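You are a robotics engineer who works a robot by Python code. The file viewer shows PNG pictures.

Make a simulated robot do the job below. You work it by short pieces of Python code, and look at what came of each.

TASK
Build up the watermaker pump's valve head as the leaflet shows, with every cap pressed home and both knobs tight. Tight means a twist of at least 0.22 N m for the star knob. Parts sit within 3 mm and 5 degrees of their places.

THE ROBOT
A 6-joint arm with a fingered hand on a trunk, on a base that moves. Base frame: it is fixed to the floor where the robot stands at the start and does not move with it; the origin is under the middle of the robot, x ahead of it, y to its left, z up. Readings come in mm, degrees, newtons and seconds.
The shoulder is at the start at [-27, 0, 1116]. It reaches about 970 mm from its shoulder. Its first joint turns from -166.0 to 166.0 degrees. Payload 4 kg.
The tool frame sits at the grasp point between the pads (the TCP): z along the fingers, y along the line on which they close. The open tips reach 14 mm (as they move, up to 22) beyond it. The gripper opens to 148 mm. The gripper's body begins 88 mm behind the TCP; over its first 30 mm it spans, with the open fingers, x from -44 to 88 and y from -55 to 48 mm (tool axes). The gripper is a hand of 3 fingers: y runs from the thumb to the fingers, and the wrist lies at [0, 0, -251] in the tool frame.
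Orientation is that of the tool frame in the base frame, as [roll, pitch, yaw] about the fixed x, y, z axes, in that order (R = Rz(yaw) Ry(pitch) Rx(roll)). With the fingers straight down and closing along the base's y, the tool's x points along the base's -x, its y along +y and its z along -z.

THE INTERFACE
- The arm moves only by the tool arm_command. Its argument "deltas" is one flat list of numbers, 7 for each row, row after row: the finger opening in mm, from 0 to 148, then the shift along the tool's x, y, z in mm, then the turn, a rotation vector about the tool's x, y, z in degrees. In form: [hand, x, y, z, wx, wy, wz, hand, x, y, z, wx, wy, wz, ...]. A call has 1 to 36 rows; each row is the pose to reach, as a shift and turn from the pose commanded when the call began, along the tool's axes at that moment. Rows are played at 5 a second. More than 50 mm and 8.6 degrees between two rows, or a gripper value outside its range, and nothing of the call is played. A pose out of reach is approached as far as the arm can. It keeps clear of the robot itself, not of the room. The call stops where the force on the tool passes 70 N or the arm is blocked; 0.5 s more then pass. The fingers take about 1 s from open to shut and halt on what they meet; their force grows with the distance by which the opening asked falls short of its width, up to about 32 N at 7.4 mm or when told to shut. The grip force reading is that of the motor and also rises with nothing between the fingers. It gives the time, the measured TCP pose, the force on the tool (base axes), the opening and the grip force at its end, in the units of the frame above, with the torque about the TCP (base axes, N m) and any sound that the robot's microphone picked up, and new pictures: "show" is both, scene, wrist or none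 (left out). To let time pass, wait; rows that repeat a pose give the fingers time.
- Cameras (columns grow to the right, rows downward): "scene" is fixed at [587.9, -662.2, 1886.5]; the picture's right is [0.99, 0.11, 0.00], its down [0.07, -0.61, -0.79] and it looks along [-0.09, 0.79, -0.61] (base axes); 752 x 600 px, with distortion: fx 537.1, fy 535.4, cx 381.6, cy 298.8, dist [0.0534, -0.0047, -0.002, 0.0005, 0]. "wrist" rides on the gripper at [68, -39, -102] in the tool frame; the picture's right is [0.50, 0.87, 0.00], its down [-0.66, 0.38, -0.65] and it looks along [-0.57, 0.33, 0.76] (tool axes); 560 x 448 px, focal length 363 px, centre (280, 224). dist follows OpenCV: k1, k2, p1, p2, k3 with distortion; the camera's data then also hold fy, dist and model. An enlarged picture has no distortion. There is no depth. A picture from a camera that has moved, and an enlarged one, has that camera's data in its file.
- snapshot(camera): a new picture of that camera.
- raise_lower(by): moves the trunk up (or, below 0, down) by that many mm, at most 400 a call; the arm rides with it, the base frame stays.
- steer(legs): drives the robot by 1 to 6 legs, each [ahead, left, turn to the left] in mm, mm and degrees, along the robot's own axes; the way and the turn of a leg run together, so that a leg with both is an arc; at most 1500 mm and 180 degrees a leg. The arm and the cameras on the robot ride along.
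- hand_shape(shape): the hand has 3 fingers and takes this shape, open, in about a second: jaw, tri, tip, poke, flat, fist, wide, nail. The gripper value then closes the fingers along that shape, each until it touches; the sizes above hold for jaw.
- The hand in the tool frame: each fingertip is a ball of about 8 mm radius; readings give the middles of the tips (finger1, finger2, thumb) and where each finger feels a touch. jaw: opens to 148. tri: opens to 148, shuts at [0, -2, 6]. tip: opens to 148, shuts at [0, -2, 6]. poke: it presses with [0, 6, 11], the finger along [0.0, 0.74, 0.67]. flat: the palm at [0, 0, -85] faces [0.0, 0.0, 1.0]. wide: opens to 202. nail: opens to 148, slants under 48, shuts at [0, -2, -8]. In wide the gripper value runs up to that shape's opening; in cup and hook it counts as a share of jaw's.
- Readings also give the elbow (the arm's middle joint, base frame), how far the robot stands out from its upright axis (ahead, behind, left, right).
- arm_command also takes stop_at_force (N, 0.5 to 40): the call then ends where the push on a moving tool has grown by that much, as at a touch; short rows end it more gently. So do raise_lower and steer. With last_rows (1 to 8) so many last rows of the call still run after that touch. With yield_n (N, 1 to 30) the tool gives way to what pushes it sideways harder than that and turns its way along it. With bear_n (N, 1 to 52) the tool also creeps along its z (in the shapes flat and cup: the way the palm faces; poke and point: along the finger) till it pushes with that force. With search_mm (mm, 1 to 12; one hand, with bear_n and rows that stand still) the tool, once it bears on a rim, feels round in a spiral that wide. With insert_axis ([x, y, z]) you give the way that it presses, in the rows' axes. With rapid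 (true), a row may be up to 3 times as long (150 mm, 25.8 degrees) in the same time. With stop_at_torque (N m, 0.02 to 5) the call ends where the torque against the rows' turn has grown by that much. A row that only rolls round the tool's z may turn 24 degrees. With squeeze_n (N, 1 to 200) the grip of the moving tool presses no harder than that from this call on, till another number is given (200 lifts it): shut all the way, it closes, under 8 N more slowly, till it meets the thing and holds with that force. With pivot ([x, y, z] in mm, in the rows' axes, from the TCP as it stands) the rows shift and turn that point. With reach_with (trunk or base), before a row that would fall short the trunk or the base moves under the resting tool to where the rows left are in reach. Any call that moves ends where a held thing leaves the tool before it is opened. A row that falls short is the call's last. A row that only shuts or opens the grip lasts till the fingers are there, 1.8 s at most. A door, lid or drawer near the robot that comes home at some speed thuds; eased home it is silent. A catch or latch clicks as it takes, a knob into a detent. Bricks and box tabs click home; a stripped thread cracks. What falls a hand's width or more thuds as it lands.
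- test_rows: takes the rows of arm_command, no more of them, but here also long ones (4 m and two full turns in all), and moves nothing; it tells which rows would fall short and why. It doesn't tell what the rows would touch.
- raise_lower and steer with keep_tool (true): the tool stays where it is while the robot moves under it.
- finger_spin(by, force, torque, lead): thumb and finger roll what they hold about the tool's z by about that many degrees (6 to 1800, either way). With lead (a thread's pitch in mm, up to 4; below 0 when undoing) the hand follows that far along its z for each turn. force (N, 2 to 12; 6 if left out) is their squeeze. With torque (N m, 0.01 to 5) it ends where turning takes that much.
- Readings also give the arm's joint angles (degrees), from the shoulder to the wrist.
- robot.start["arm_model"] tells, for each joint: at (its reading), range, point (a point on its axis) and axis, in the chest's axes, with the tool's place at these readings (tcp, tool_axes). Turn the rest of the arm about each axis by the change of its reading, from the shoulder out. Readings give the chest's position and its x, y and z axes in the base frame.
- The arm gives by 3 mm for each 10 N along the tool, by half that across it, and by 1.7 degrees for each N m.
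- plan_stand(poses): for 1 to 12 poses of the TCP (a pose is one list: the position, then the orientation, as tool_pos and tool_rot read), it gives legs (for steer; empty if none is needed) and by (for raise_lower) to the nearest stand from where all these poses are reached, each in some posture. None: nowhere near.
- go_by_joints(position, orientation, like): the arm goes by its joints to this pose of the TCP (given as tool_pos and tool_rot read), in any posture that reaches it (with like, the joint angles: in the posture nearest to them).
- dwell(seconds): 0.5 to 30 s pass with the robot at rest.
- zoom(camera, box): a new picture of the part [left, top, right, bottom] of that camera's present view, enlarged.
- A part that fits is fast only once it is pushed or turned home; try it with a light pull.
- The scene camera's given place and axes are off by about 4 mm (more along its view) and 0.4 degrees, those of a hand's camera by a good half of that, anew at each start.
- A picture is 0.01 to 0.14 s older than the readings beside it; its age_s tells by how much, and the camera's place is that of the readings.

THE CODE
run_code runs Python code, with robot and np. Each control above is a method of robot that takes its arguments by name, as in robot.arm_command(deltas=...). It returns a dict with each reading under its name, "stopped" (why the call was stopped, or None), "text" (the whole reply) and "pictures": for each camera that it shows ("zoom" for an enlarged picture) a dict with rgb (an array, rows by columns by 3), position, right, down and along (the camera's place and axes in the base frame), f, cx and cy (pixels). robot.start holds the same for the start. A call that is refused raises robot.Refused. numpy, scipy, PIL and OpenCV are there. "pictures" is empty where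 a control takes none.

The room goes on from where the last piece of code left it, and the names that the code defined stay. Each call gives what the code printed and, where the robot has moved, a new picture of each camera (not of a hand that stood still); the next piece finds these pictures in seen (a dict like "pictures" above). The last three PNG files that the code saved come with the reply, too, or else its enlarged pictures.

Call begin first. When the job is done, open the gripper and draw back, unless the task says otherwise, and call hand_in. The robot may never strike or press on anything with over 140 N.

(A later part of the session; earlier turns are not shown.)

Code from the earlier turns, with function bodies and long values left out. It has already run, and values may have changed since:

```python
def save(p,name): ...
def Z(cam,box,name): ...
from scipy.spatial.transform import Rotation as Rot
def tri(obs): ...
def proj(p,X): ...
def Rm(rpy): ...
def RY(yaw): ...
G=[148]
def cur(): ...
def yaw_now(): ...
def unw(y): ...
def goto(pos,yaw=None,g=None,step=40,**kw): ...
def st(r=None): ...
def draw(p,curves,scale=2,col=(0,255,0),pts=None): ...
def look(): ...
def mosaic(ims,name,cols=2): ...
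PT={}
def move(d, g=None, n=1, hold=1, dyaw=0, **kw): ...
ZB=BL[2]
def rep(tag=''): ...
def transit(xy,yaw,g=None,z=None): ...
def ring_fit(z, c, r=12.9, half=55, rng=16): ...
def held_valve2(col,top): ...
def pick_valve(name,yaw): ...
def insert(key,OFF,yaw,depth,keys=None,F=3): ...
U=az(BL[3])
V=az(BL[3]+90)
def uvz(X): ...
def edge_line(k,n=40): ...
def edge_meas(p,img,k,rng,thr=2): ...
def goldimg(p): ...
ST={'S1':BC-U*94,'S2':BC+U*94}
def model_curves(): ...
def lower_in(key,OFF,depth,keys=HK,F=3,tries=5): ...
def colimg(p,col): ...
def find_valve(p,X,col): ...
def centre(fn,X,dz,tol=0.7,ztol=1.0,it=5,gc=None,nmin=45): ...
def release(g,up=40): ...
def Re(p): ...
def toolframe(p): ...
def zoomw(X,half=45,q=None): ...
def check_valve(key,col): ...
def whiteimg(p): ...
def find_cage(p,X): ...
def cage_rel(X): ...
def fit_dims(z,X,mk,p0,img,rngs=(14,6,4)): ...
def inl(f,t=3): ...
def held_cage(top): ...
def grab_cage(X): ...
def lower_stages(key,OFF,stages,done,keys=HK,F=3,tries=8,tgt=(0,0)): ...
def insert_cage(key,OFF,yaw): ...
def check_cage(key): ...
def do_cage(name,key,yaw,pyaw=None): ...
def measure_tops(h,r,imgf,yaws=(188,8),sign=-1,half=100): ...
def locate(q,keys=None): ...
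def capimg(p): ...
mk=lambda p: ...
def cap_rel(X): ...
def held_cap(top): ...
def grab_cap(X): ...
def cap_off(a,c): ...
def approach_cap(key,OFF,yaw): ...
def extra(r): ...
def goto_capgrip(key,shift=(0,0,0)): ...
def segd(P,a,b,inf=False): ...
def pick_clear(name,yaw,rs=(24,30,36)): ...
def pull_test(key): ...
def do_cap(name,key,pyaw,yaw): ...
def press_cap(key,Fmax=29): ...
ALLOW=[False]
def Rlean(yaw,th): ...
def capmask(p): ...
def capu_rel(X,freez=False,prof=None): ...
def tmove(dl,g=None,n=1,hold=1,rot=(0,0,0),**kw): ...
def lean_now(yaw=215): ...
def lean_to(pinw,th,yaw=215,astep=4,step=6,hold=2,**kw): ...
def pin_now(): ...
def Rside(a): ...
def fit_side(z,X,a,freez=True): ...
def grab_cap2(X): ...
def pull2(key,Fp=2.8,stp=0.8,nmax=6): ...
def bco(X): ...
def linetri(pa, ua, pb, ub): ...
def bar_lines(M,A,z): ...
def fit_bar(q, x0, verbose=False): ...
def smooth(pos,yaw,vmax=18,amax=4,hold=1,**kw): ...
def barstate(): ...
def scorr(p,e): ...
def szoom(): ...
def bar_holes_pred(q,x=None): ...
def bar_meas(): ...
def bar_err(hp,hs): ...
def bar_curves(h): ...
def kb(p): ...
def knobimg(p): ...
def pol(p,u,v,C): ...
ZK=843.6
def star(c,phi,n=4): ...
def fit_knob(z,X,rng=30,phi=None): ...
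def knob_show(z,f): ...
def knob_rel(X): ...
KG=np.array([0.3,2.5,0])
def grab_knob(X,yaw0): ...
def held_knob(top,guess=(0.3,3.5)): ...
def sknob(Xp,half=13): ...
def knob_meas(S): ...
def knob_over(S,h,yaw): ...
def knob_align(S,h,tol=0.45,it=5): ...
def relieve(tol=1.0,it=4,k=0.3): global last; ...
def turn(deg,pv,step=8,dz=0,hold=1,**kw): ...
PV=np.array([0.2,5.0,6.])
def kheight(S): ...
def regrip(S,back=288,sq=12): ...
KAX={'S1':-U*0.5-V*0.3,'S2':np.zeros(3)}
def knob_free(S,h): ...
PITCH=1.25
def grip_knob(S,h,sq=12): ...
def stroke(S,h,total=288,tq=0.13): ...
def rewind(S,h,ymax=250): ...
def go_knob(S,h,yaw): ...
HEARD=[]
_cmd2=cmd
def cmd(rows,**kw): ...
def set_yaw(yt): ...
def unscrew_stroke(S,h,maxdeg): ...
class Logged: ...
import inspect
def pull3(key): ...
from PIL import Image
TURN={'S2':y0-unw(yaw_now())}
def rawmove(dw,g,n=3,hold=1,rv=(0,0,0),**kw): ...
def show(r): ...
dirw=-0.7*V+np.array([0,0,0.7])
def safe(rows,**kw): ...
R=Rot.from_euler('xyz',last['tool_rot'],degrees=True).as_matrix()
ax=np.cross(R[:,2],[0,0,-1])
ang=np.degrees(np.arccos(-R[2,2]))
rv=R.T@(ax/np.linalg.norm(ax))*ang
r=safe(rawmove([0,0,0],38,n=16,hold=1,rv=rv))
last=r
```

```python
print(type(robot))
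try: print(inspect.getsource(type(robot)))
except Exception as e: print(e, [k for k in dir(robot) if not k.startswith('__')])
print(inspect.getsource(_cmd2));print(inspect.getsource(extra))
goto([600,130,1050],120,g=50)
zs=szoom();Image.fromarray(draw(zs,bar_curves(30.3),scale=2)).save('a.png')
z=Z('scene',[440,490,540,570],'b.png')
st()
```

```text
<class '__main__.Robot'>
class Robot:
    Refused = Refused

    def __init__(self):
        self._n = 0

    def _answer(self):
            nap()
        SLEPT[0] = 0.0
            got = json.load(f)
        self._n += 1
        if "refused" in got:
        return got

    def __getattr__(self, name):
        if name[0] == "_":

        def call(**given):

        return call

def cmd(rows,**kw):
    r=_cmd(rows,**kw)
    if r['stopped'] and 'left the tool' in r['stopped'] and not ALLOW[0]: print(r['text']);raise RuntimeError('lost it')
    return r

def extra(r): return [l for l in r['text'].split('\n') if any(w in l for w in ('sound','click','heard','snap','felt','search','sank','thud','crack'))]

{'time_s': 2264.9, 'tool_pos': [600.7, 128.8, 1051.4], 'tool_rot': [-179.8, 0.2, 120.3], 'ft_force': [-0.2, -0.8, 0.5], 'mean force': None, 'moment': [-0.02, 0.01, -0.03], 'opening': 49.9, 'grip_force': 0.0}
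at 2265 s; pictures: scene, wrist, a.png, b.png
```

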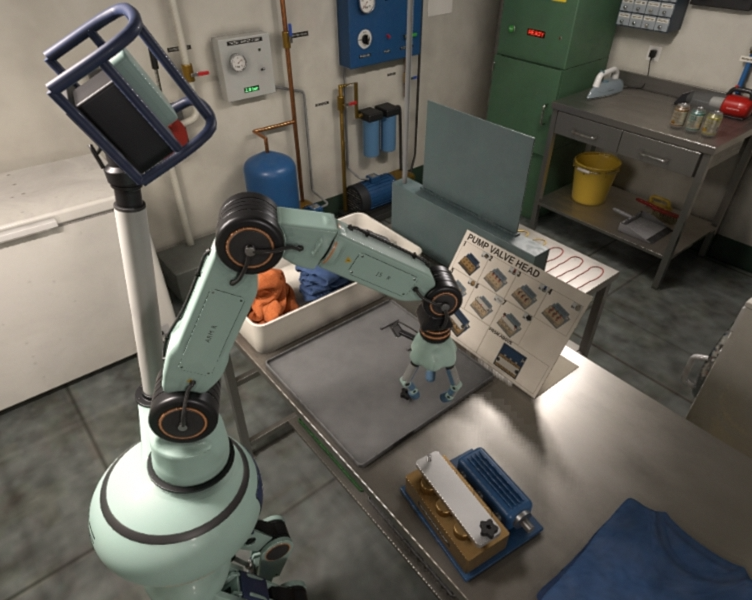

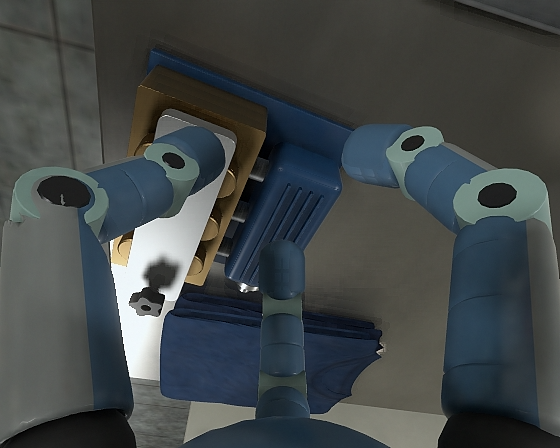

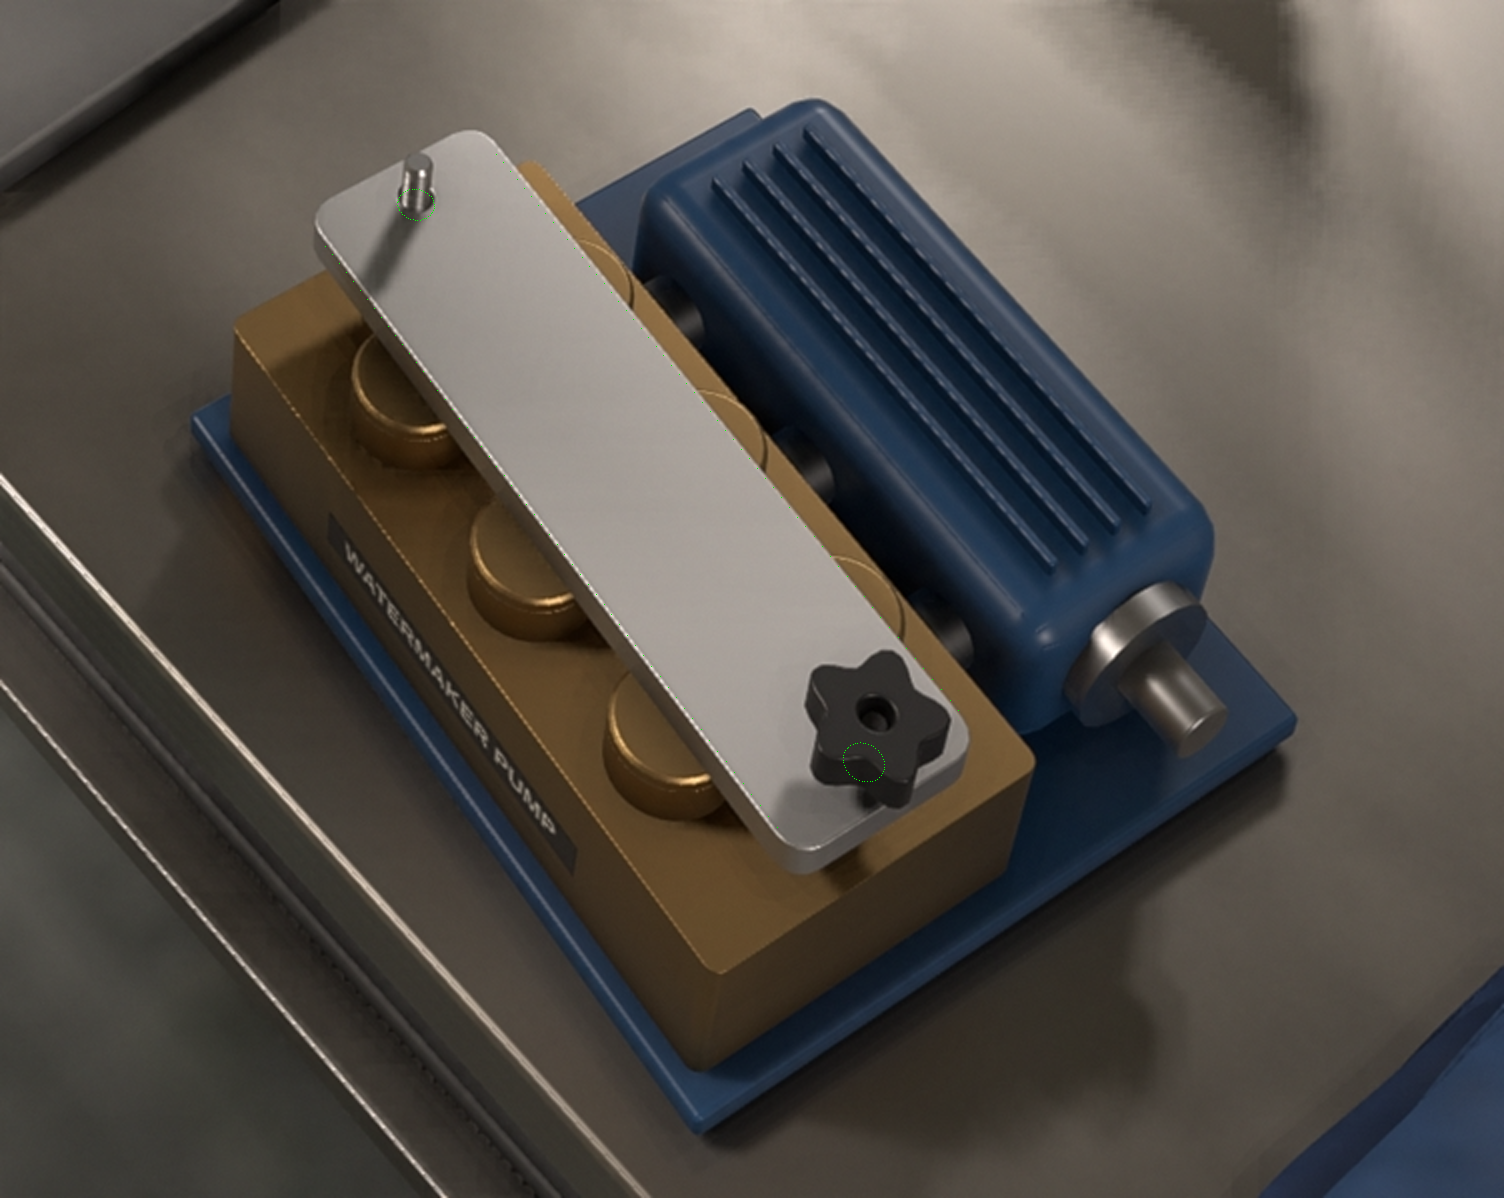

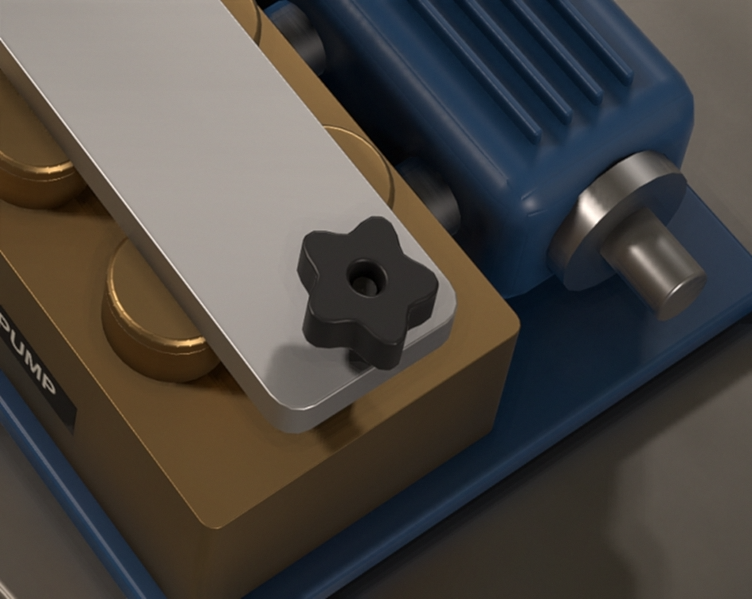

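```python
def logsnd(r):
    for l in r['text'].split('\n'):
        if l.startswith('heard'): HEARD.append((r['time_s'],l));print('!!',l)
def dwell(s=0.6):
    global last
    r=robot.dwell(seconds=s);last=r;logsnd(r);return r
def guard(r,Fmax=16):
    R=Rm(r['tool_rot']);tilt=np.degrees(np.arccos(np.clip(-R[2,2],-1,1)));F=np.linalg.norm(r['ft_force'])
    if tilt>3 or F>Fmax or abs(r['joint angles'][6])>168 or abs(r['joint angles'][4])>25:
        raise RuntimeError(f'guard: tilt {tilt:.1f} F {F:.1f} joints {r["joint angles"]}')
def relieve(tol=1.0,it=4,k=0.3,z=False):
    for i in range(it):
        r=dwell(0.6);guard(r);F=np.array(r['mean force'])
        if np.hypot(F[0],F[1])<tol and (not z or abs(F[2])<2.5): break
        guard(move([F[0]*k,F[1]*k,F[2]*k if z else 0],hold=1))
    return F
def turn2(deg,step=8,dz=0,hold=1,**kw):
    """+deg = clockwise; returns reply and the angle really turned (from the last joint)"""
    y0=unw(yaw_now());assert -62<=y0-deg<=246,('yaw range',y0,deg)
    n=int(np.ceil(abs(deg)/step));rows=[[G[0],0,0,dz*(i+1)/n,0,0,deg*(i+1)/n] for i in range(n)];rows+= [rows[-1]]*hold
    j0=last['joint angles'][6];assert abs(j0+deg)<165,('joint',j0,deg)
    r=cmd(rows,pivot=[float(v) for v in PV],**kw);guard(r)
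    return r,y0-unw(yaw_now())
def knob_tri(S,h):
    q=locate(look());Xp=ST[S]+KAX[S]+[0,0,h]
    z=zoomw(Xp-[0,0,4],80,q);f=fit_knob(z,Xp,rng=15);zs,c,n_=sknob(f['X'])
    Xt,e=tri([(z,*proj(z,(f['X']+f['Xs'])/2)),(zs,*proj(zs,c))])
    print('tri',S,uvz(Xt)-uvz(ST[S]),e,'n',f['n'],n_,'phi',round(f['phi'],1),'scene',uvz(c)-uvz(ST[S]))
    return Xt,f['phi'],knob_show(z,f)
S='S2';go_knob(S,55,120);guard(last)
h,phi,im,o=knob_free(S,54.5);Xt,phi,im2=knob_tri(S,h)
mosaic([im,im2],'a.png');print(last['joint angles'],[l for l in last['text'].split('\n') if 'allow' in l])
```

```text
knob S2 height 54.27 off [ 0.12 -0.26] phi 2.9 3.43 [10, 9, 3] tcp 53.94
tri S2 [ 0.51 -0.15 53.43] [0.23, 0.23] n 66 38 phi 2.7 scene [ 0.84 -0.81 54.27]
[39.0, 36.3, 0.0, 84.5, 6.4, 53.0, -42.7] ["joints allow a turn about the tool's z of: [210.0, -130.0]"]
at 2270 s; pictures: scene, wrist, a.png
```

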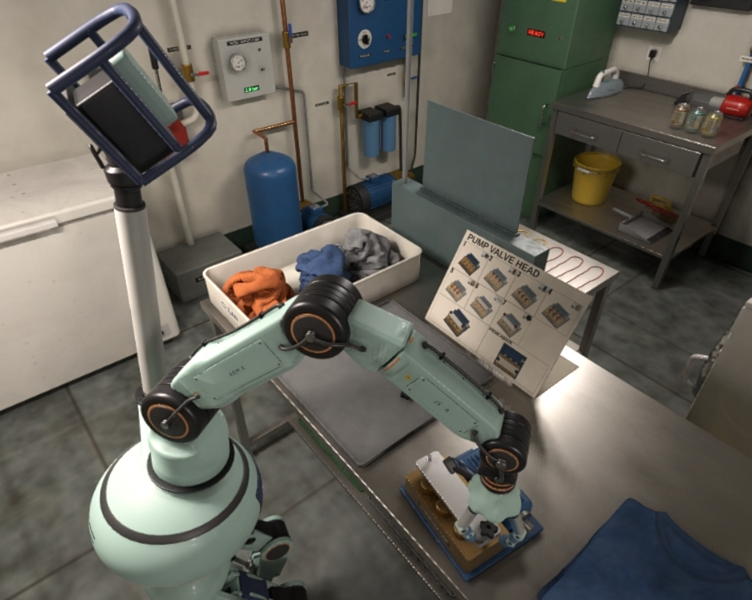

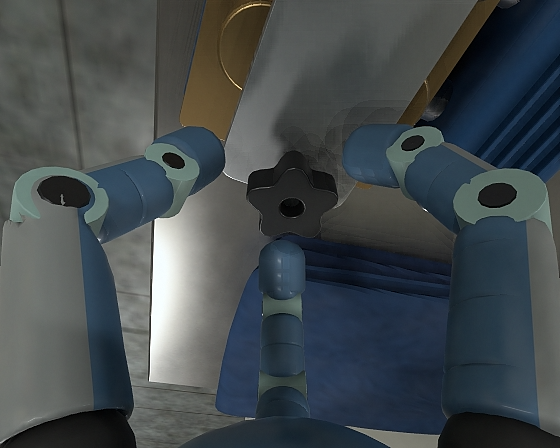

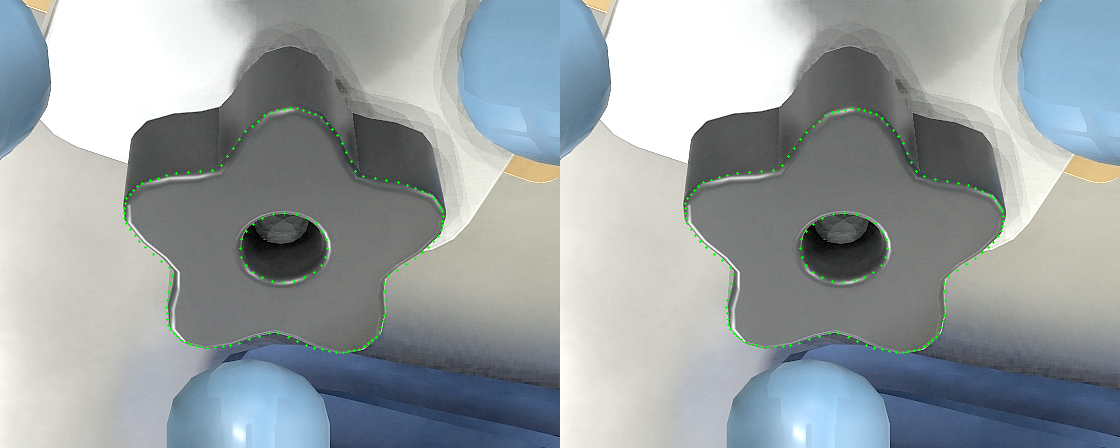

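```python
KAX['S2']=0.35*U-0.1*V
def yaw_to(yt):
    back=unw(yaw_now())-yt;n=int(np.ceil(abs(back)/140))
    for i in range(n): turn2(back/n,hold=0 if i<n-1 else 2)
def rewind2(S,h,ymax=243):
    cmd([[50,0,0,0,0,0,0]]*3)
    hm,phi,im,o=knob_free(S,h)
    yaw_to(phi-90+72*np.floor((ymax-(phi-90))/72))
    hm2,phi2,im,o=knob_free(S,h);return hm,hm2,im
def stroke2(S,h,total,tq=0.13,sq=12):
    grip_knob(S,h,sq);guard(last)
    total=min(total,unw(yaw_now())+55);n=int(np.ceil(total/110));done=0
    for i in range(n):
        dg=total/n;r,d=turn2(dg,dz=PITCH*dg/360,stop_at_torque=tq);done+=d
        print('  turned',round(done),r['ft_force'],r['moment'],r['stopped'] and 'STOP')
        if r['stopped']: return done,True
        if i<n-1 and np.hypot(*r['ft_force'][:2])>2.5: relieve(1.5,it=2)
    return done,False
h=53.9
rewind2(S,h);done,stp=stroke2(S,h,260);TURN['S2']=done;print(done,stp,last['tool_rot'],last['joint angles'])
cmd([[50,0,0,0,0,0,0]]*3);hm,phi,im,o=knob_free(S,h-done/288);print(HEARD)
```

```text
knob S2 height 53.87 off [ 0.33 -0.07] phi 2.6 3.33 [10, 10, 5] tcp 53.96
knob S2 height 53.77 off [ 0.5  -0.06] phi 3.3 3.77 [23, 0, 17] tcp 52.17
  grip -159.2 24.3 [-0.53, 1.08, 0.03] [0.0, -0.04, -0.01]
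  turned 85 [-3.1, 1.6, 0.3] [0.0, 0.09, 0.05] None
  turned 171 [-1.7, 3.4, 0.3] [0.03, 0.02, 0.08] None
  turned 256 [2.2, -1.0, -0.5] [0.01, -0.06, 0.06] None
256.1 False [-179.8, -0.2, -55.3] [38.4, 37.1, 0.0, 83.2, 6.4, 53.2, 133.1]
knob S2 height 52.48 off [ 0.4  -0.18] phi 36.5 4.11 [17, 19, 3, 15] tcp 51.12
[(1411.0, 'heard: snap'), (1643.1, 'heard: pop'), (1673.5, 'heard: snap')]
at 2294 s; pictures: scene, wrist, 3253_zoom.png, 3256_zoom.png, 3280_zoom.png
```

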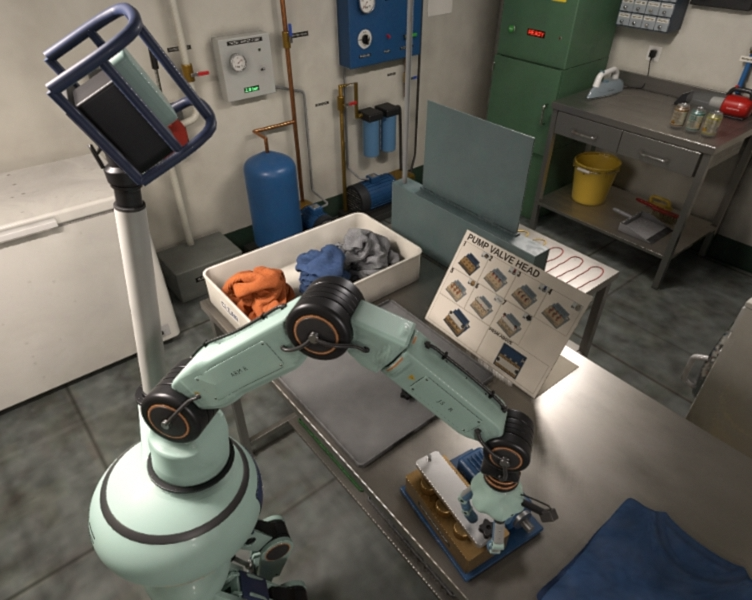

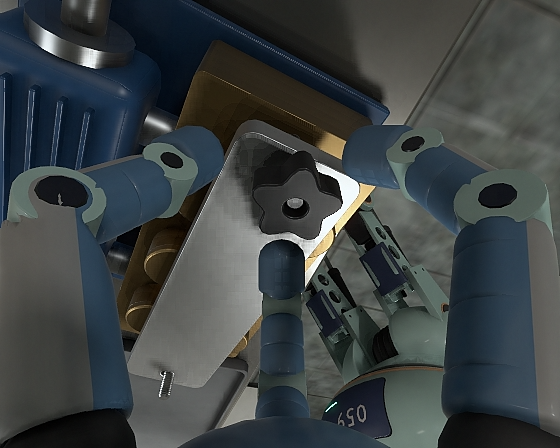

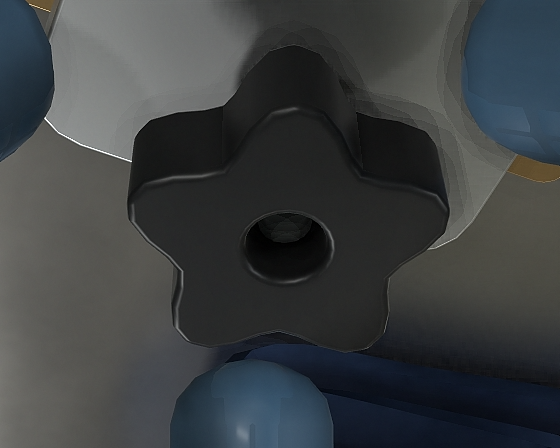

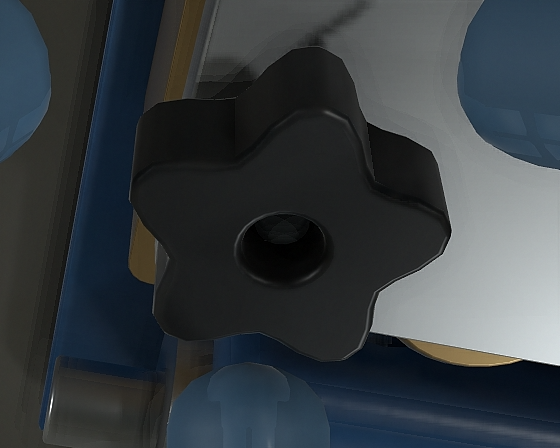

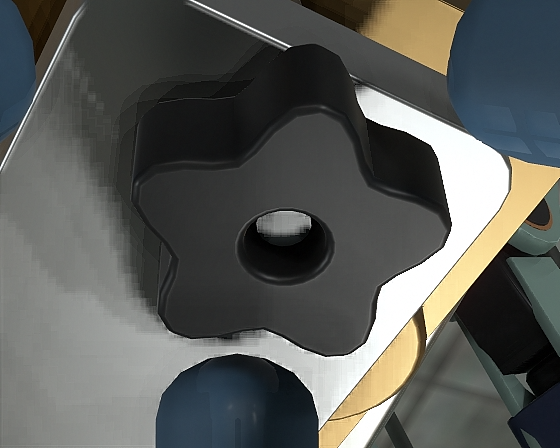

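```python
h=52.8
rewind2(S,h);done,stp=stroke2(S,h,290);TURN['S2']+=done;h-=done/288;print(done,stp,h)
cmd([[50,0,0,0,0,0,0]]*3);hm,phi,im,o=knob_free(S,h)
yaw_to(120);knob_free(S,h);Xt,phi,im=knob_tri(S,h);Xt,phi,im=knob_tri(S,h);print(HEARD)
save(szoom(),'a.png')
```

```text
knob S2 height 52.44 off [ 0.4  -0.18] phi 36.3 4.14 [16, 19, 3, 15] tcp 51.11
knob S2 height 52.58 off [0.54 0.12] phi 36.5 4.32 [12, 19, 19] tcp 50.22
  grip -125.5 26.6 [-0.73, 0.16, -0.48] [0.0, 0.05, -0.02]
  turned 97 [2.5, 3.2, -0.1] [-0.01, -0.03, 0.04] None
  turned 193 [3.7, 0.4, 0.1] [0.0, -0.02, 0.08] None
  turned 290 [0.7, -4.4, 0.6] [-0.06, 0.0, 0.05] None
290.09999999999997 False 51.79270833333333
knob S2 height 51.68 off [ 0.38 -0.15] phi 36.2 4.01 [16, 18, 15] tcp 52.23
knob S2 height 51.91 off [0.22 0.18] phi 36.4 3.36 [10, 10, 6] tcp 52.58
tri S2 [ 0.68  0.03 51.02] [0.33, 0.33] n 67 33 phi 36.4 scene [ 0.98 -0.7  51.79]
tri S2 [ 0.67  0.01 51.04] [0.32, 0.32] n 63 34 phi 36.4 scene [ 0.96 -0.7  51.79]
[(1411.0, 'heard: snap'), (1643.1, 'heard: pop'), (1673.5, 'heard: snap')]
at 2328 s; pictures: scene, wrist, a.png
```

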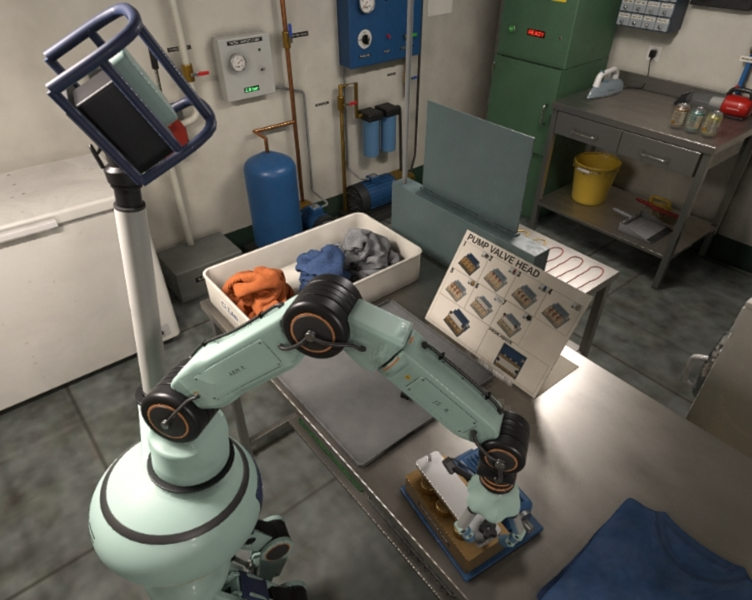

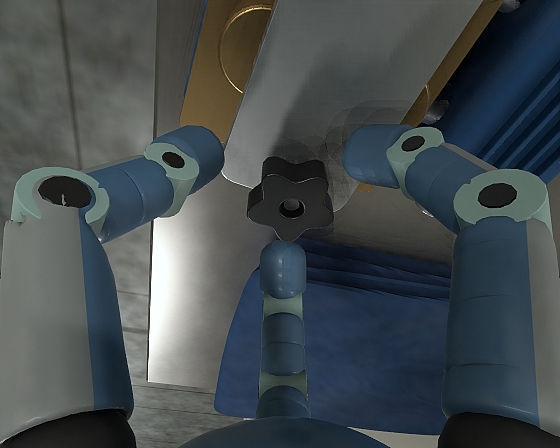

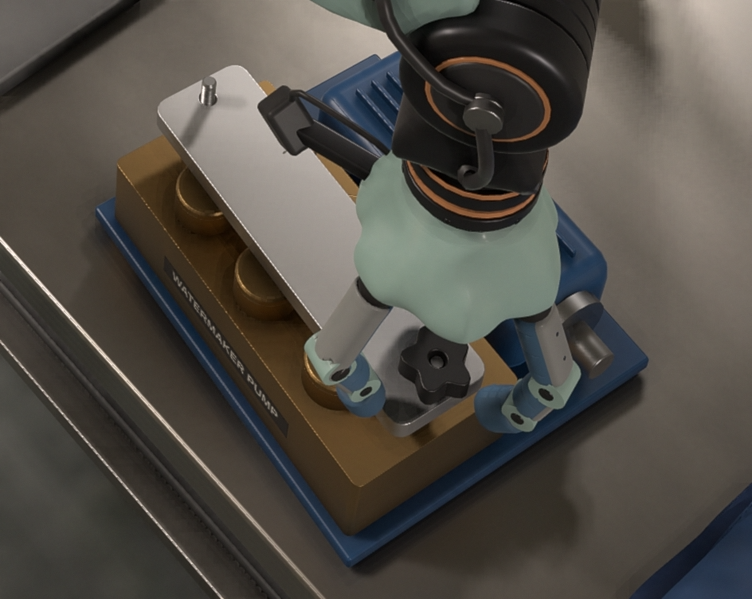

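```python
H={'S2':51.6}
r=move([0,0,35],n=4,hold=1,stop_at_force=4);assert not r['stopped']
X=np.array([*PT['knob2'][:2],ZK])
transit(X,120,g=50);goto(X+[0,0,35]-RY(120)@KG,120,g=50);move([0,0,0],hold=1)
IM=[];top=grab_knob(X,120);a=held_knob(3.3);print(top,a);guard(last)
mosaic(IM,'a.png')
```

```text
found {'X': array([545.4 , 302.51, 843.6 ]), 'n': 56, 'phi': np.float64(65.24678185164215), 'Xs': array([545.41, 302.85, 843.6 ]), 'sc': np.float64(3.1879353523254395)}
yaw 119.24678185164214
   {'X': array([545.25, 301.52, 843.6 ]), 'n': 62, 'phi': np.float64(63.7033510979965), 'Xs': array([545.58, 301.63, 843.6 ]), 'sc': np.float64(3.3858489990234375)} [ 2.94 -1.67 -1.99]
   {'X': array([545.43, 302.88, 843.6 ]), 'n': 61, 'phi': np.float64(64.84318441093134), 'Xs': array([545.5, 302.9, 843.6]), 'sc': np.float64(3.4800164699554443)} [-1.43 -0.11 -1.05]
   {'X': array([544.15, 302.88, 843.6 ]), 'n': 62, 'phi': np.float64(64.72617902069891), 'Xs': array([544.15, 302.95, 843.6 ]), 'sc': np.float64(3.30389142036438)} [ 0.04 -0.69 -0.25]
STOPPED: stopped in row 8: the force on the tool changed by as much as was asked; the commanded pose now lies on the row's line, as far along as the tool got
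26.8 7.3 [[17.7, 10.0, 5.6], [-19.2, 10.7, 5.5], [0.7, -18.8, 5.0]] [[13.0, 8.6, 6.4], [-14.1, 8.9, 5.1], [-0.2, -13.5, 4.5]]
touch tcp [541.82 300.8  838.71] top 0.7893922511877918
27.1 [[17.9, 10.2, 5.2], [-17.8, 11.5, 5.5], [0.7, -18.8, 5.0]] [[12.8, 9.6, 4.7], [-14.2, 8.7, 5.0], [0.0, -14.0, 5.0]]
held knob [ 0.48  4.52 -3.3 ] [ 0.41  4.59 -3.3 ] 63 64.67250863720272
0.7893922511877918 [ 0.48  4.52 -3.3 ]
at 2346 s; pictures: scene, wrist, a.png
```

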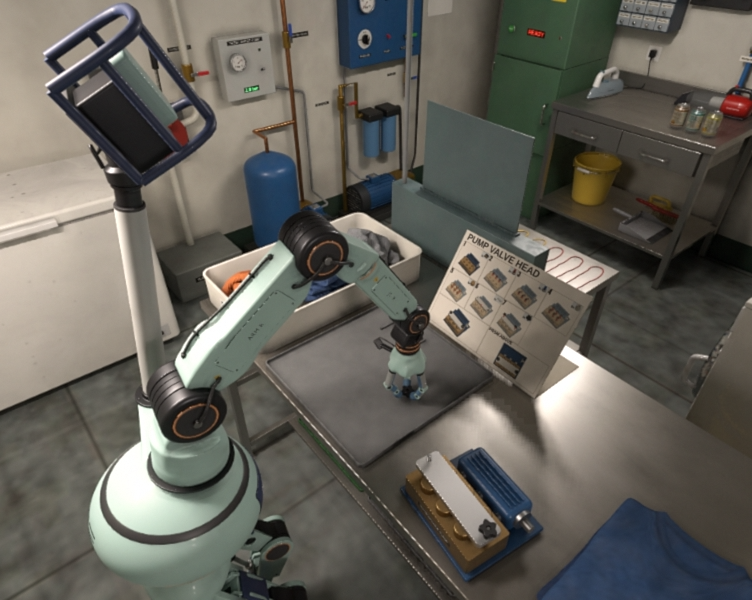

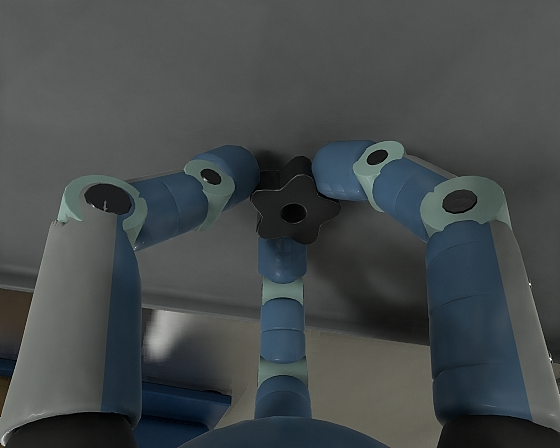

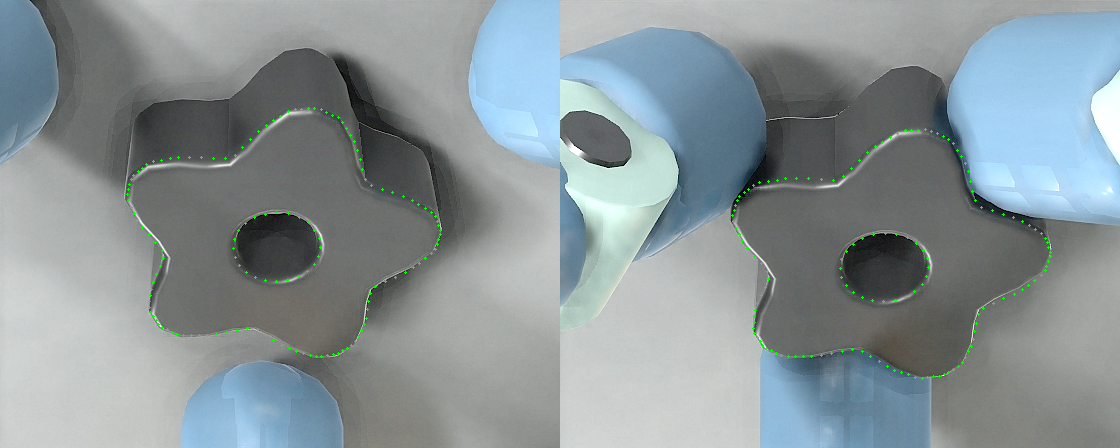

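```python
KO=np.array([0.4,5.0,-3.4]);S='S1'
p,_=cur();smooth([p[0],p[1],990],yaw_now(),vmax=16)
P=knob_over(S,75,120)
smooth([P[0],P[1],990],120,vmax=25);smooth(P,120,vmax=8,hold=2);guard(last);print(last['opening'],last.get('touch'))
d,ims=knob_align(S,69.8,tol=0.55,it=7);print(d)
if np.linalg.norm(d[:2])<0.8:
    r=move([0,0,-9],n=12,hold=0,stop_at_force=3);print(r['stopped'],r['ft_force'])
    F=relieve(1.0,it=2);print(F)
    Xt,Xw,Xs_,ims=knob_meas(S)
mosaic(ims,'a.png')
```

```text
26.2 [[12.7, 8.7, 5.2], [-13.7, 9.9, 5.0], [0.4, -12.9, 5.4]]
wrist [-0.62  1.24 74.57] 62 [22, 15, 20, 0] scene [ 0.09  1.33 74.57] 28 tri [-0.15  1.46 74.14] [0.07, 0.07] in hand [ 0.31  5.21 -2.97]
wrist [-0.24  0.34 70.48] 65 [19, 15, 20, 0] scene [ 0.86 -0.38 70.48] 25 tri [ 0.36  0.3  69.68] [0.27, 0.27] in hand [ 0.14  4.97 -2.61]
[-0.46  0.1   0.12]
None [-0.4, -0.3, -0.2]
[ 0.17 -0.07 -0.17]
wrist [-0.53 -0.13 59.85] 65 [15, 17, 17, 1] scene [ 0.2  -0.55 59.85] 26 tri [-0.1  -0.16 59.35] [0.14, 0.14] in hand [ 0.39  5.02 -2.91]
at 2359 s; pictures: scene, wrist, a.png
```

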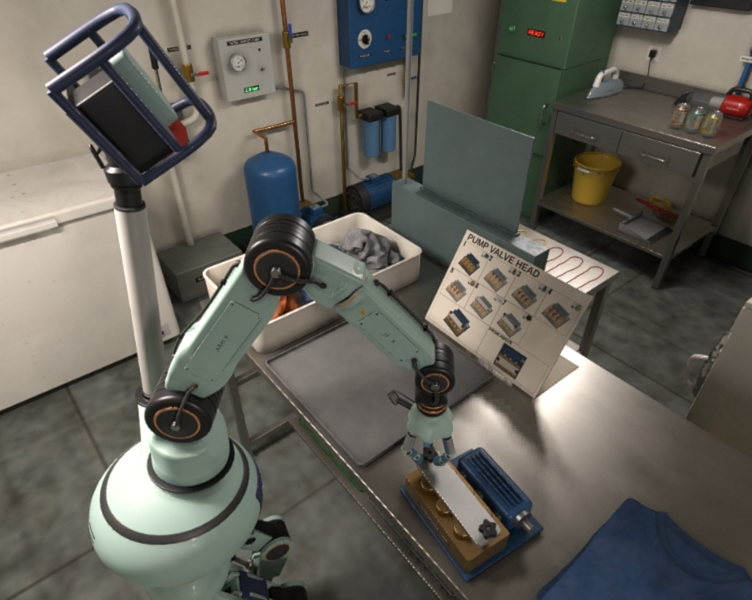

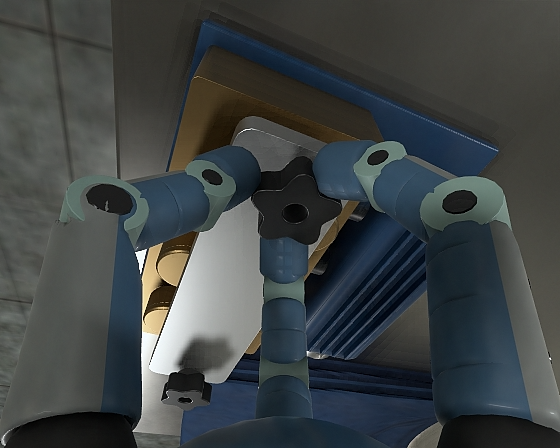

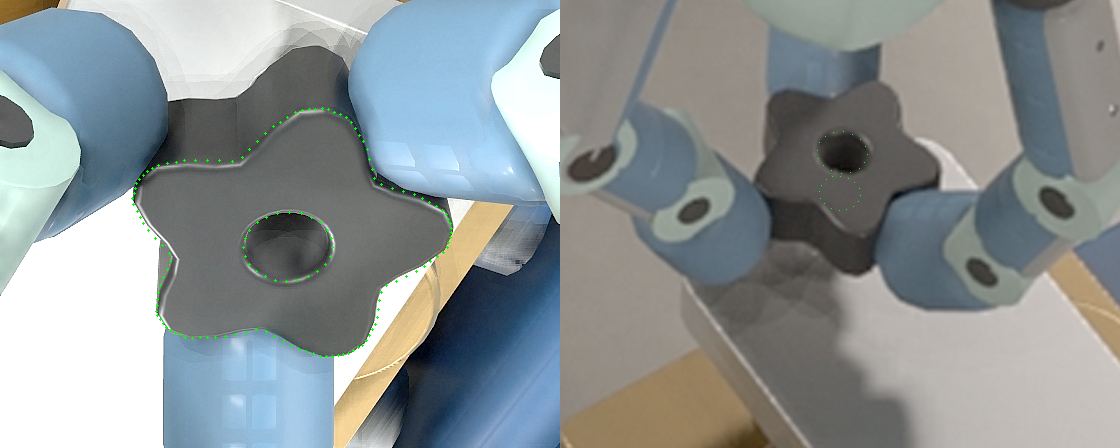

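```python
for i in range(2):
    r=move([0,0,-6],n=9,hold=0,stop_at_force=3.5);print(r['stopped'],r['ft_force'])
    F=relieve(1.0,it=2);print(F)
    Xt,Xw,Xs_,ims=knob_meas(S);h=Xt[2]-ZB
    if h<56.7: break
print(h)
assert 54.5<h<56.8
r,d=turn2(120,bear_n=3,stop_at_torque=0.15);print(r['stopped'],r['ft_force'],r['moment'],r['tool_pos'],r['tool_rot'])
TURN['S1']=d
print(relieve(1.2,it=2))
cmd([[50,0,0,0,0,0,0]]*3)
hm,phi,im,o=knob_free(S,55.2);mosaic(ims+[im],'a.png');print(HEARD)
```

```text
STOPPED: stopped in row 9: the force on the tool changed by as much as was asked; the commanded pose now lies on the row's line, as far along as the tool got
stopped in row 9: the force on the tool changed by as much as was asked; the commanded pose now lies on the row's line, as far along as the tool got [0.1, 0.2, 0.9]
[-0.28  0.28  1.23]
wrist [-1.11 -0.3  56.27] 65 [17, 18, 16, 1] scene [-0.23 -0.81 56.27] 29 tri [-0.61 -0.3  55.66] [0.2, 0.2] in hand [ 0.05  4.91 -2.79]
55.65589052631401
None [3.5, 0.3, 3.1] [0.0, -0.05, 0.06] [609.4, 55.2, 934.9] [-179.8, 0.0, 0.3]
[2.59 0.05 3.03]
knob S1 height 54.56 off [ 1.74 -0.26] phi 18.1 4.34 [1, 13, 7] tcp 51.86
[(1411.0, 'heard: snap'), (1643.1, 'heard: pop'), (1673.5, 'heard: snap')]
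at 2369 s; pictures: scene, wrist, a.png
```

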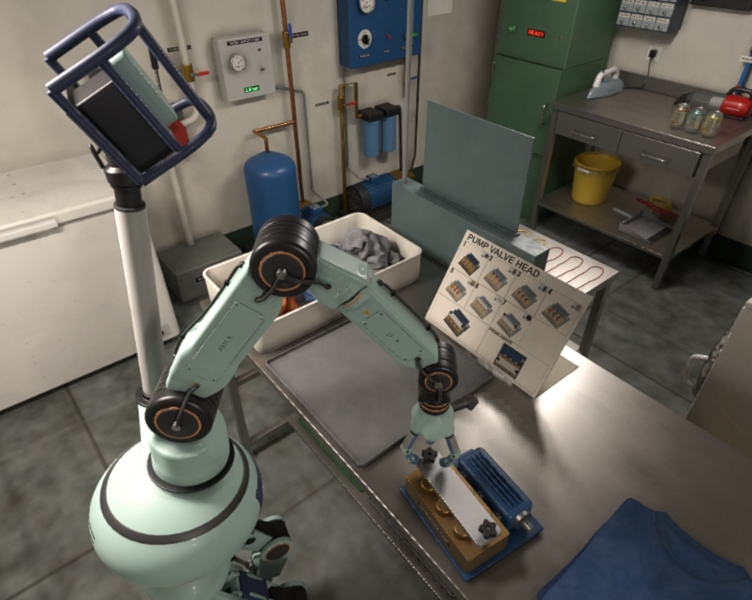

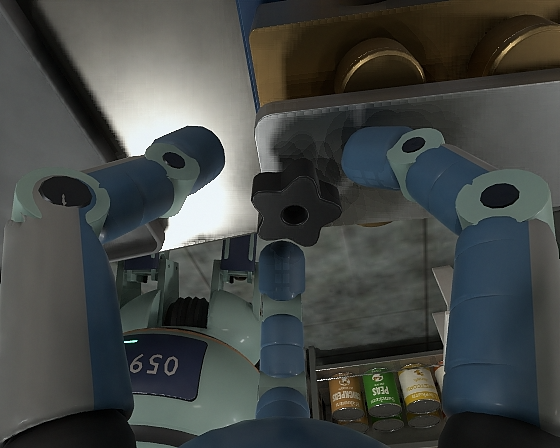

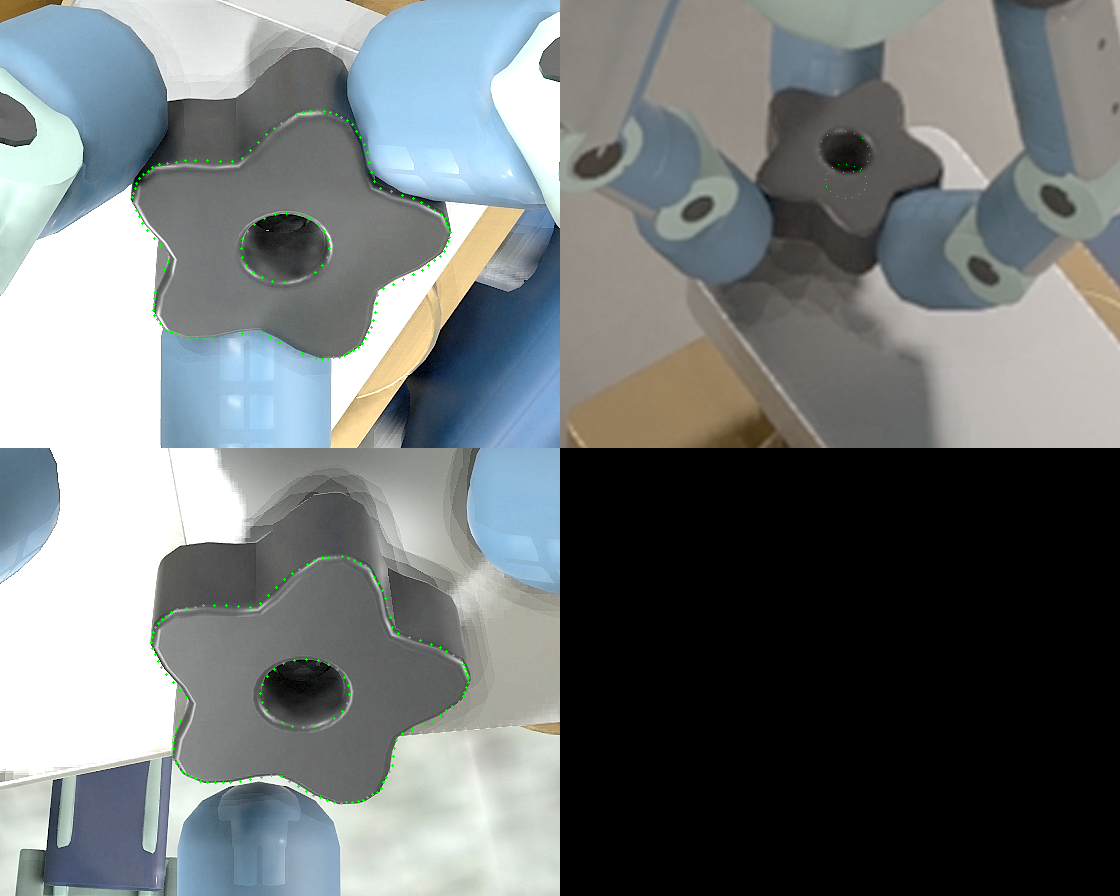

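```python
nh=len(HEARD)
for i in range(2):
    h=55.7-TURN[S]/288
    hm,hm2,im=rewind2(S,h);done,stp=stroke2(S,h,290);TURN[S]+=done;print('total',TURN[S],55.7-TURN[S]/288,stp)
    if stp or len(HEARD)>nh: break
cmd([[50,0,0,0,0,0,0]]*3);hm,phi,im,o=knob_free(S,55.7-TURN[S]/288);Image.fromarray(im).save('a.png')
```

```text
knob S1 height 54.47 off [ 1.71 -0.26] phi 18.2 4.33 [3, 13, 7] tcp 51.72
knob S1 height 53.91 off [-0.93 -0.42] phi 17.6 3.8 [6, 8, 11] tcp 49.47
  grip -144.1 24.9 [-0.35, -0.2, 0.5] [-0.02, 0.02, 0.0]
  turned 90 [-2.1, 1.3, 0.2] [0.01, 0.03, 0.05] None
  turned 181 [-3.8, -0.5, -0.4] [0.02, 0.05, -0.01] None
  turned 271 [-0.8, 3.0, 1.4] [0.01, 0.0, 0.03] None
total 391.0 54.34236111111112 False
knob S1 height 54.4 off [-0.44 -0.09] phi 33.7 3.93 [12, 9, 8] tcp 55.89
knob S1 height 54.48 off [-0.3   0.04] phi 34.1 4.41 [7, 12, 7] tcp 55.25
  grip -128.3 25.1 [0.21, 0.64, 0.3] [0.04, -0.02, 0.04]
  turned 96 [1.5, 2.2, -0.2] [0.0, -0.07, -0.01] None
  turned 191 [0.2, -1.0, -0.3] [-0.05, 0.03, 0.02] None
  turned 287 [-2.8, -1.7, 0.8] [-0.03, 0.0, 0.03] None
total 678.3 53.34479166666667 False
knob S1 height 52.54 off [-0.29 -0.34] phi 34.0 3.87 [10, 9, 4] tcp 53.37
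at 2418 s; pictures: scene, wrist, a.png
```

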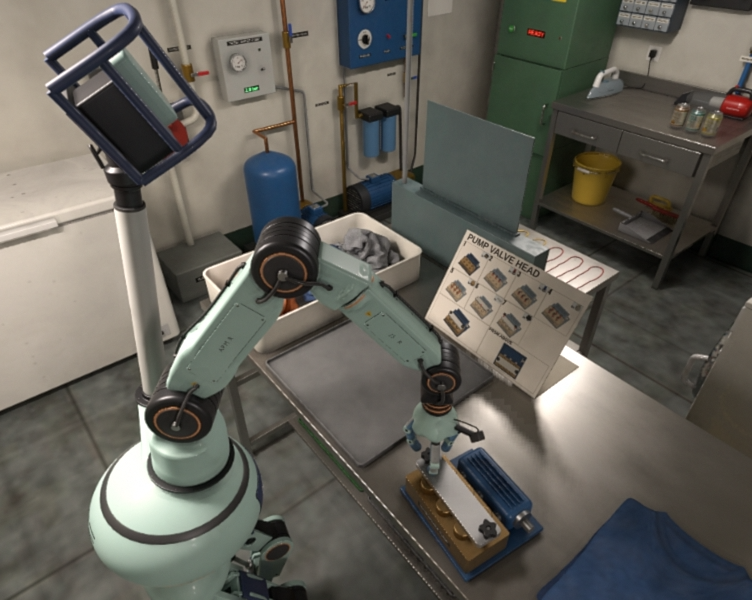

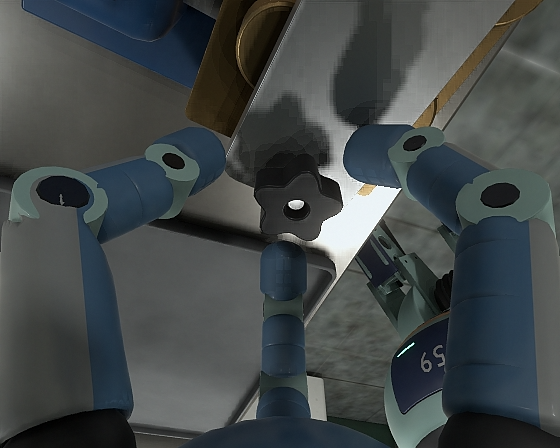

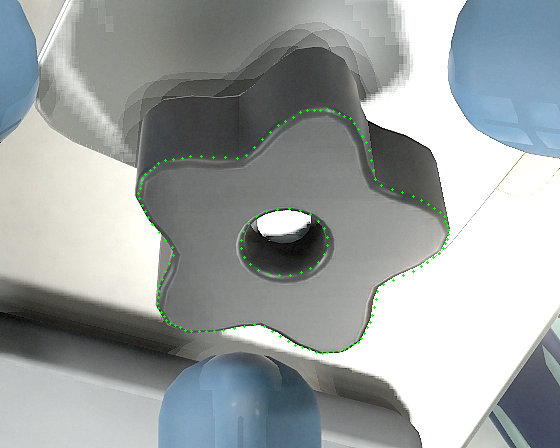

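```python
for tot in (288,216):
    h=55.6-TURN[S]/288
    hm,hm2,im=rewind2(S,h);done,stp=stroke2(S,h,tot);TURN[S]+=done;print('total',TURN[S],55.7-TURN[S]/288,stp)
    if stp or len(HEARD)>nh: break
h=55.6-TURN[S]/288
cmd([[50,0,0,0,0,0,0]]*3);hm,phi,im,o=knob_free(S,h)
yaw_to(120);knob_free(S,h);Xt,phi,im=knob_tri(S,h);Xt,phi,im=knob_tri(S,h);print(HEARD)
save(szoom(),'a.png')
```

```text
knob S1 height 52.89 off [-0.4  -0.15] phi 34.1 3.88 [9, 9, 4] tcp 53.43
knob S1 height 52.51 off [-0.06  0.3 ] phi 34.7 4.4 [7, 14, 4] tcp 52.86
  grip -128.0 27.8 [-0.55, -0.38, 0.04] [-0.01, 0.01, 0.02]
  turned 96 [2.6, 0.5, 0.1] [0.02, -0.03, 0.03] None
  turned 191 [0.7, -2.2, -0.2] [-0.02, -0.02, 0.04] None
  turned 287 [-1.9, -4.7, -0.2] [-0.07, 0.01, 0.06] None
total 965.0999999999999 52.348958333333336 False
knob S1 height 50.98 off [-0.08 -0.67] phi 35.3 3.91 [10, 9, 5] tcp 51.92
knob S1 height 52.38 off [-0.39 -0.05] phi 35.7 4.34 [7, 11, 7] tcp 51.89
  grip -126.7 25.2 [-0.43, 0.38, 0.03] [0.03, 0.01, 0.02]
  turned 108 [-2.0, 3.1, -0.2] [0.03, 0.03, 0.03] None
  turned 216 [2.0, -5.2, 0.7] [-0.05, -0.03, 0.02] None
total 1181.1999999999998 51.59861111111111 False
knob S1 height 51.4 off [-0.88 -0.19] phi 36.5 4.14 [22, 14] tcp 51.17
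knob S1 height 51.65 off [-0.58  0.22] phi 35.3 3.57 [27, 18, 15, 2] tcp 51.75
tri S1 [-0.34  0.01 51.03] [0.32, 0.32] n 66 25 phi 35.3 scene [-0.03 -0.56 51.5 ]
tri S1 [-0.33  0.01 51.01] [0.32, 0.32] n 64 24 phi 35.3 scene [-0.01 -0.58 51.5 ]
[(1411.0, 'heard: snap'), (1643.1, 'heard: pop'), (1673.5, 'heard: snap')]
at 2470 s; pictures: scene, wrist, a.png
```

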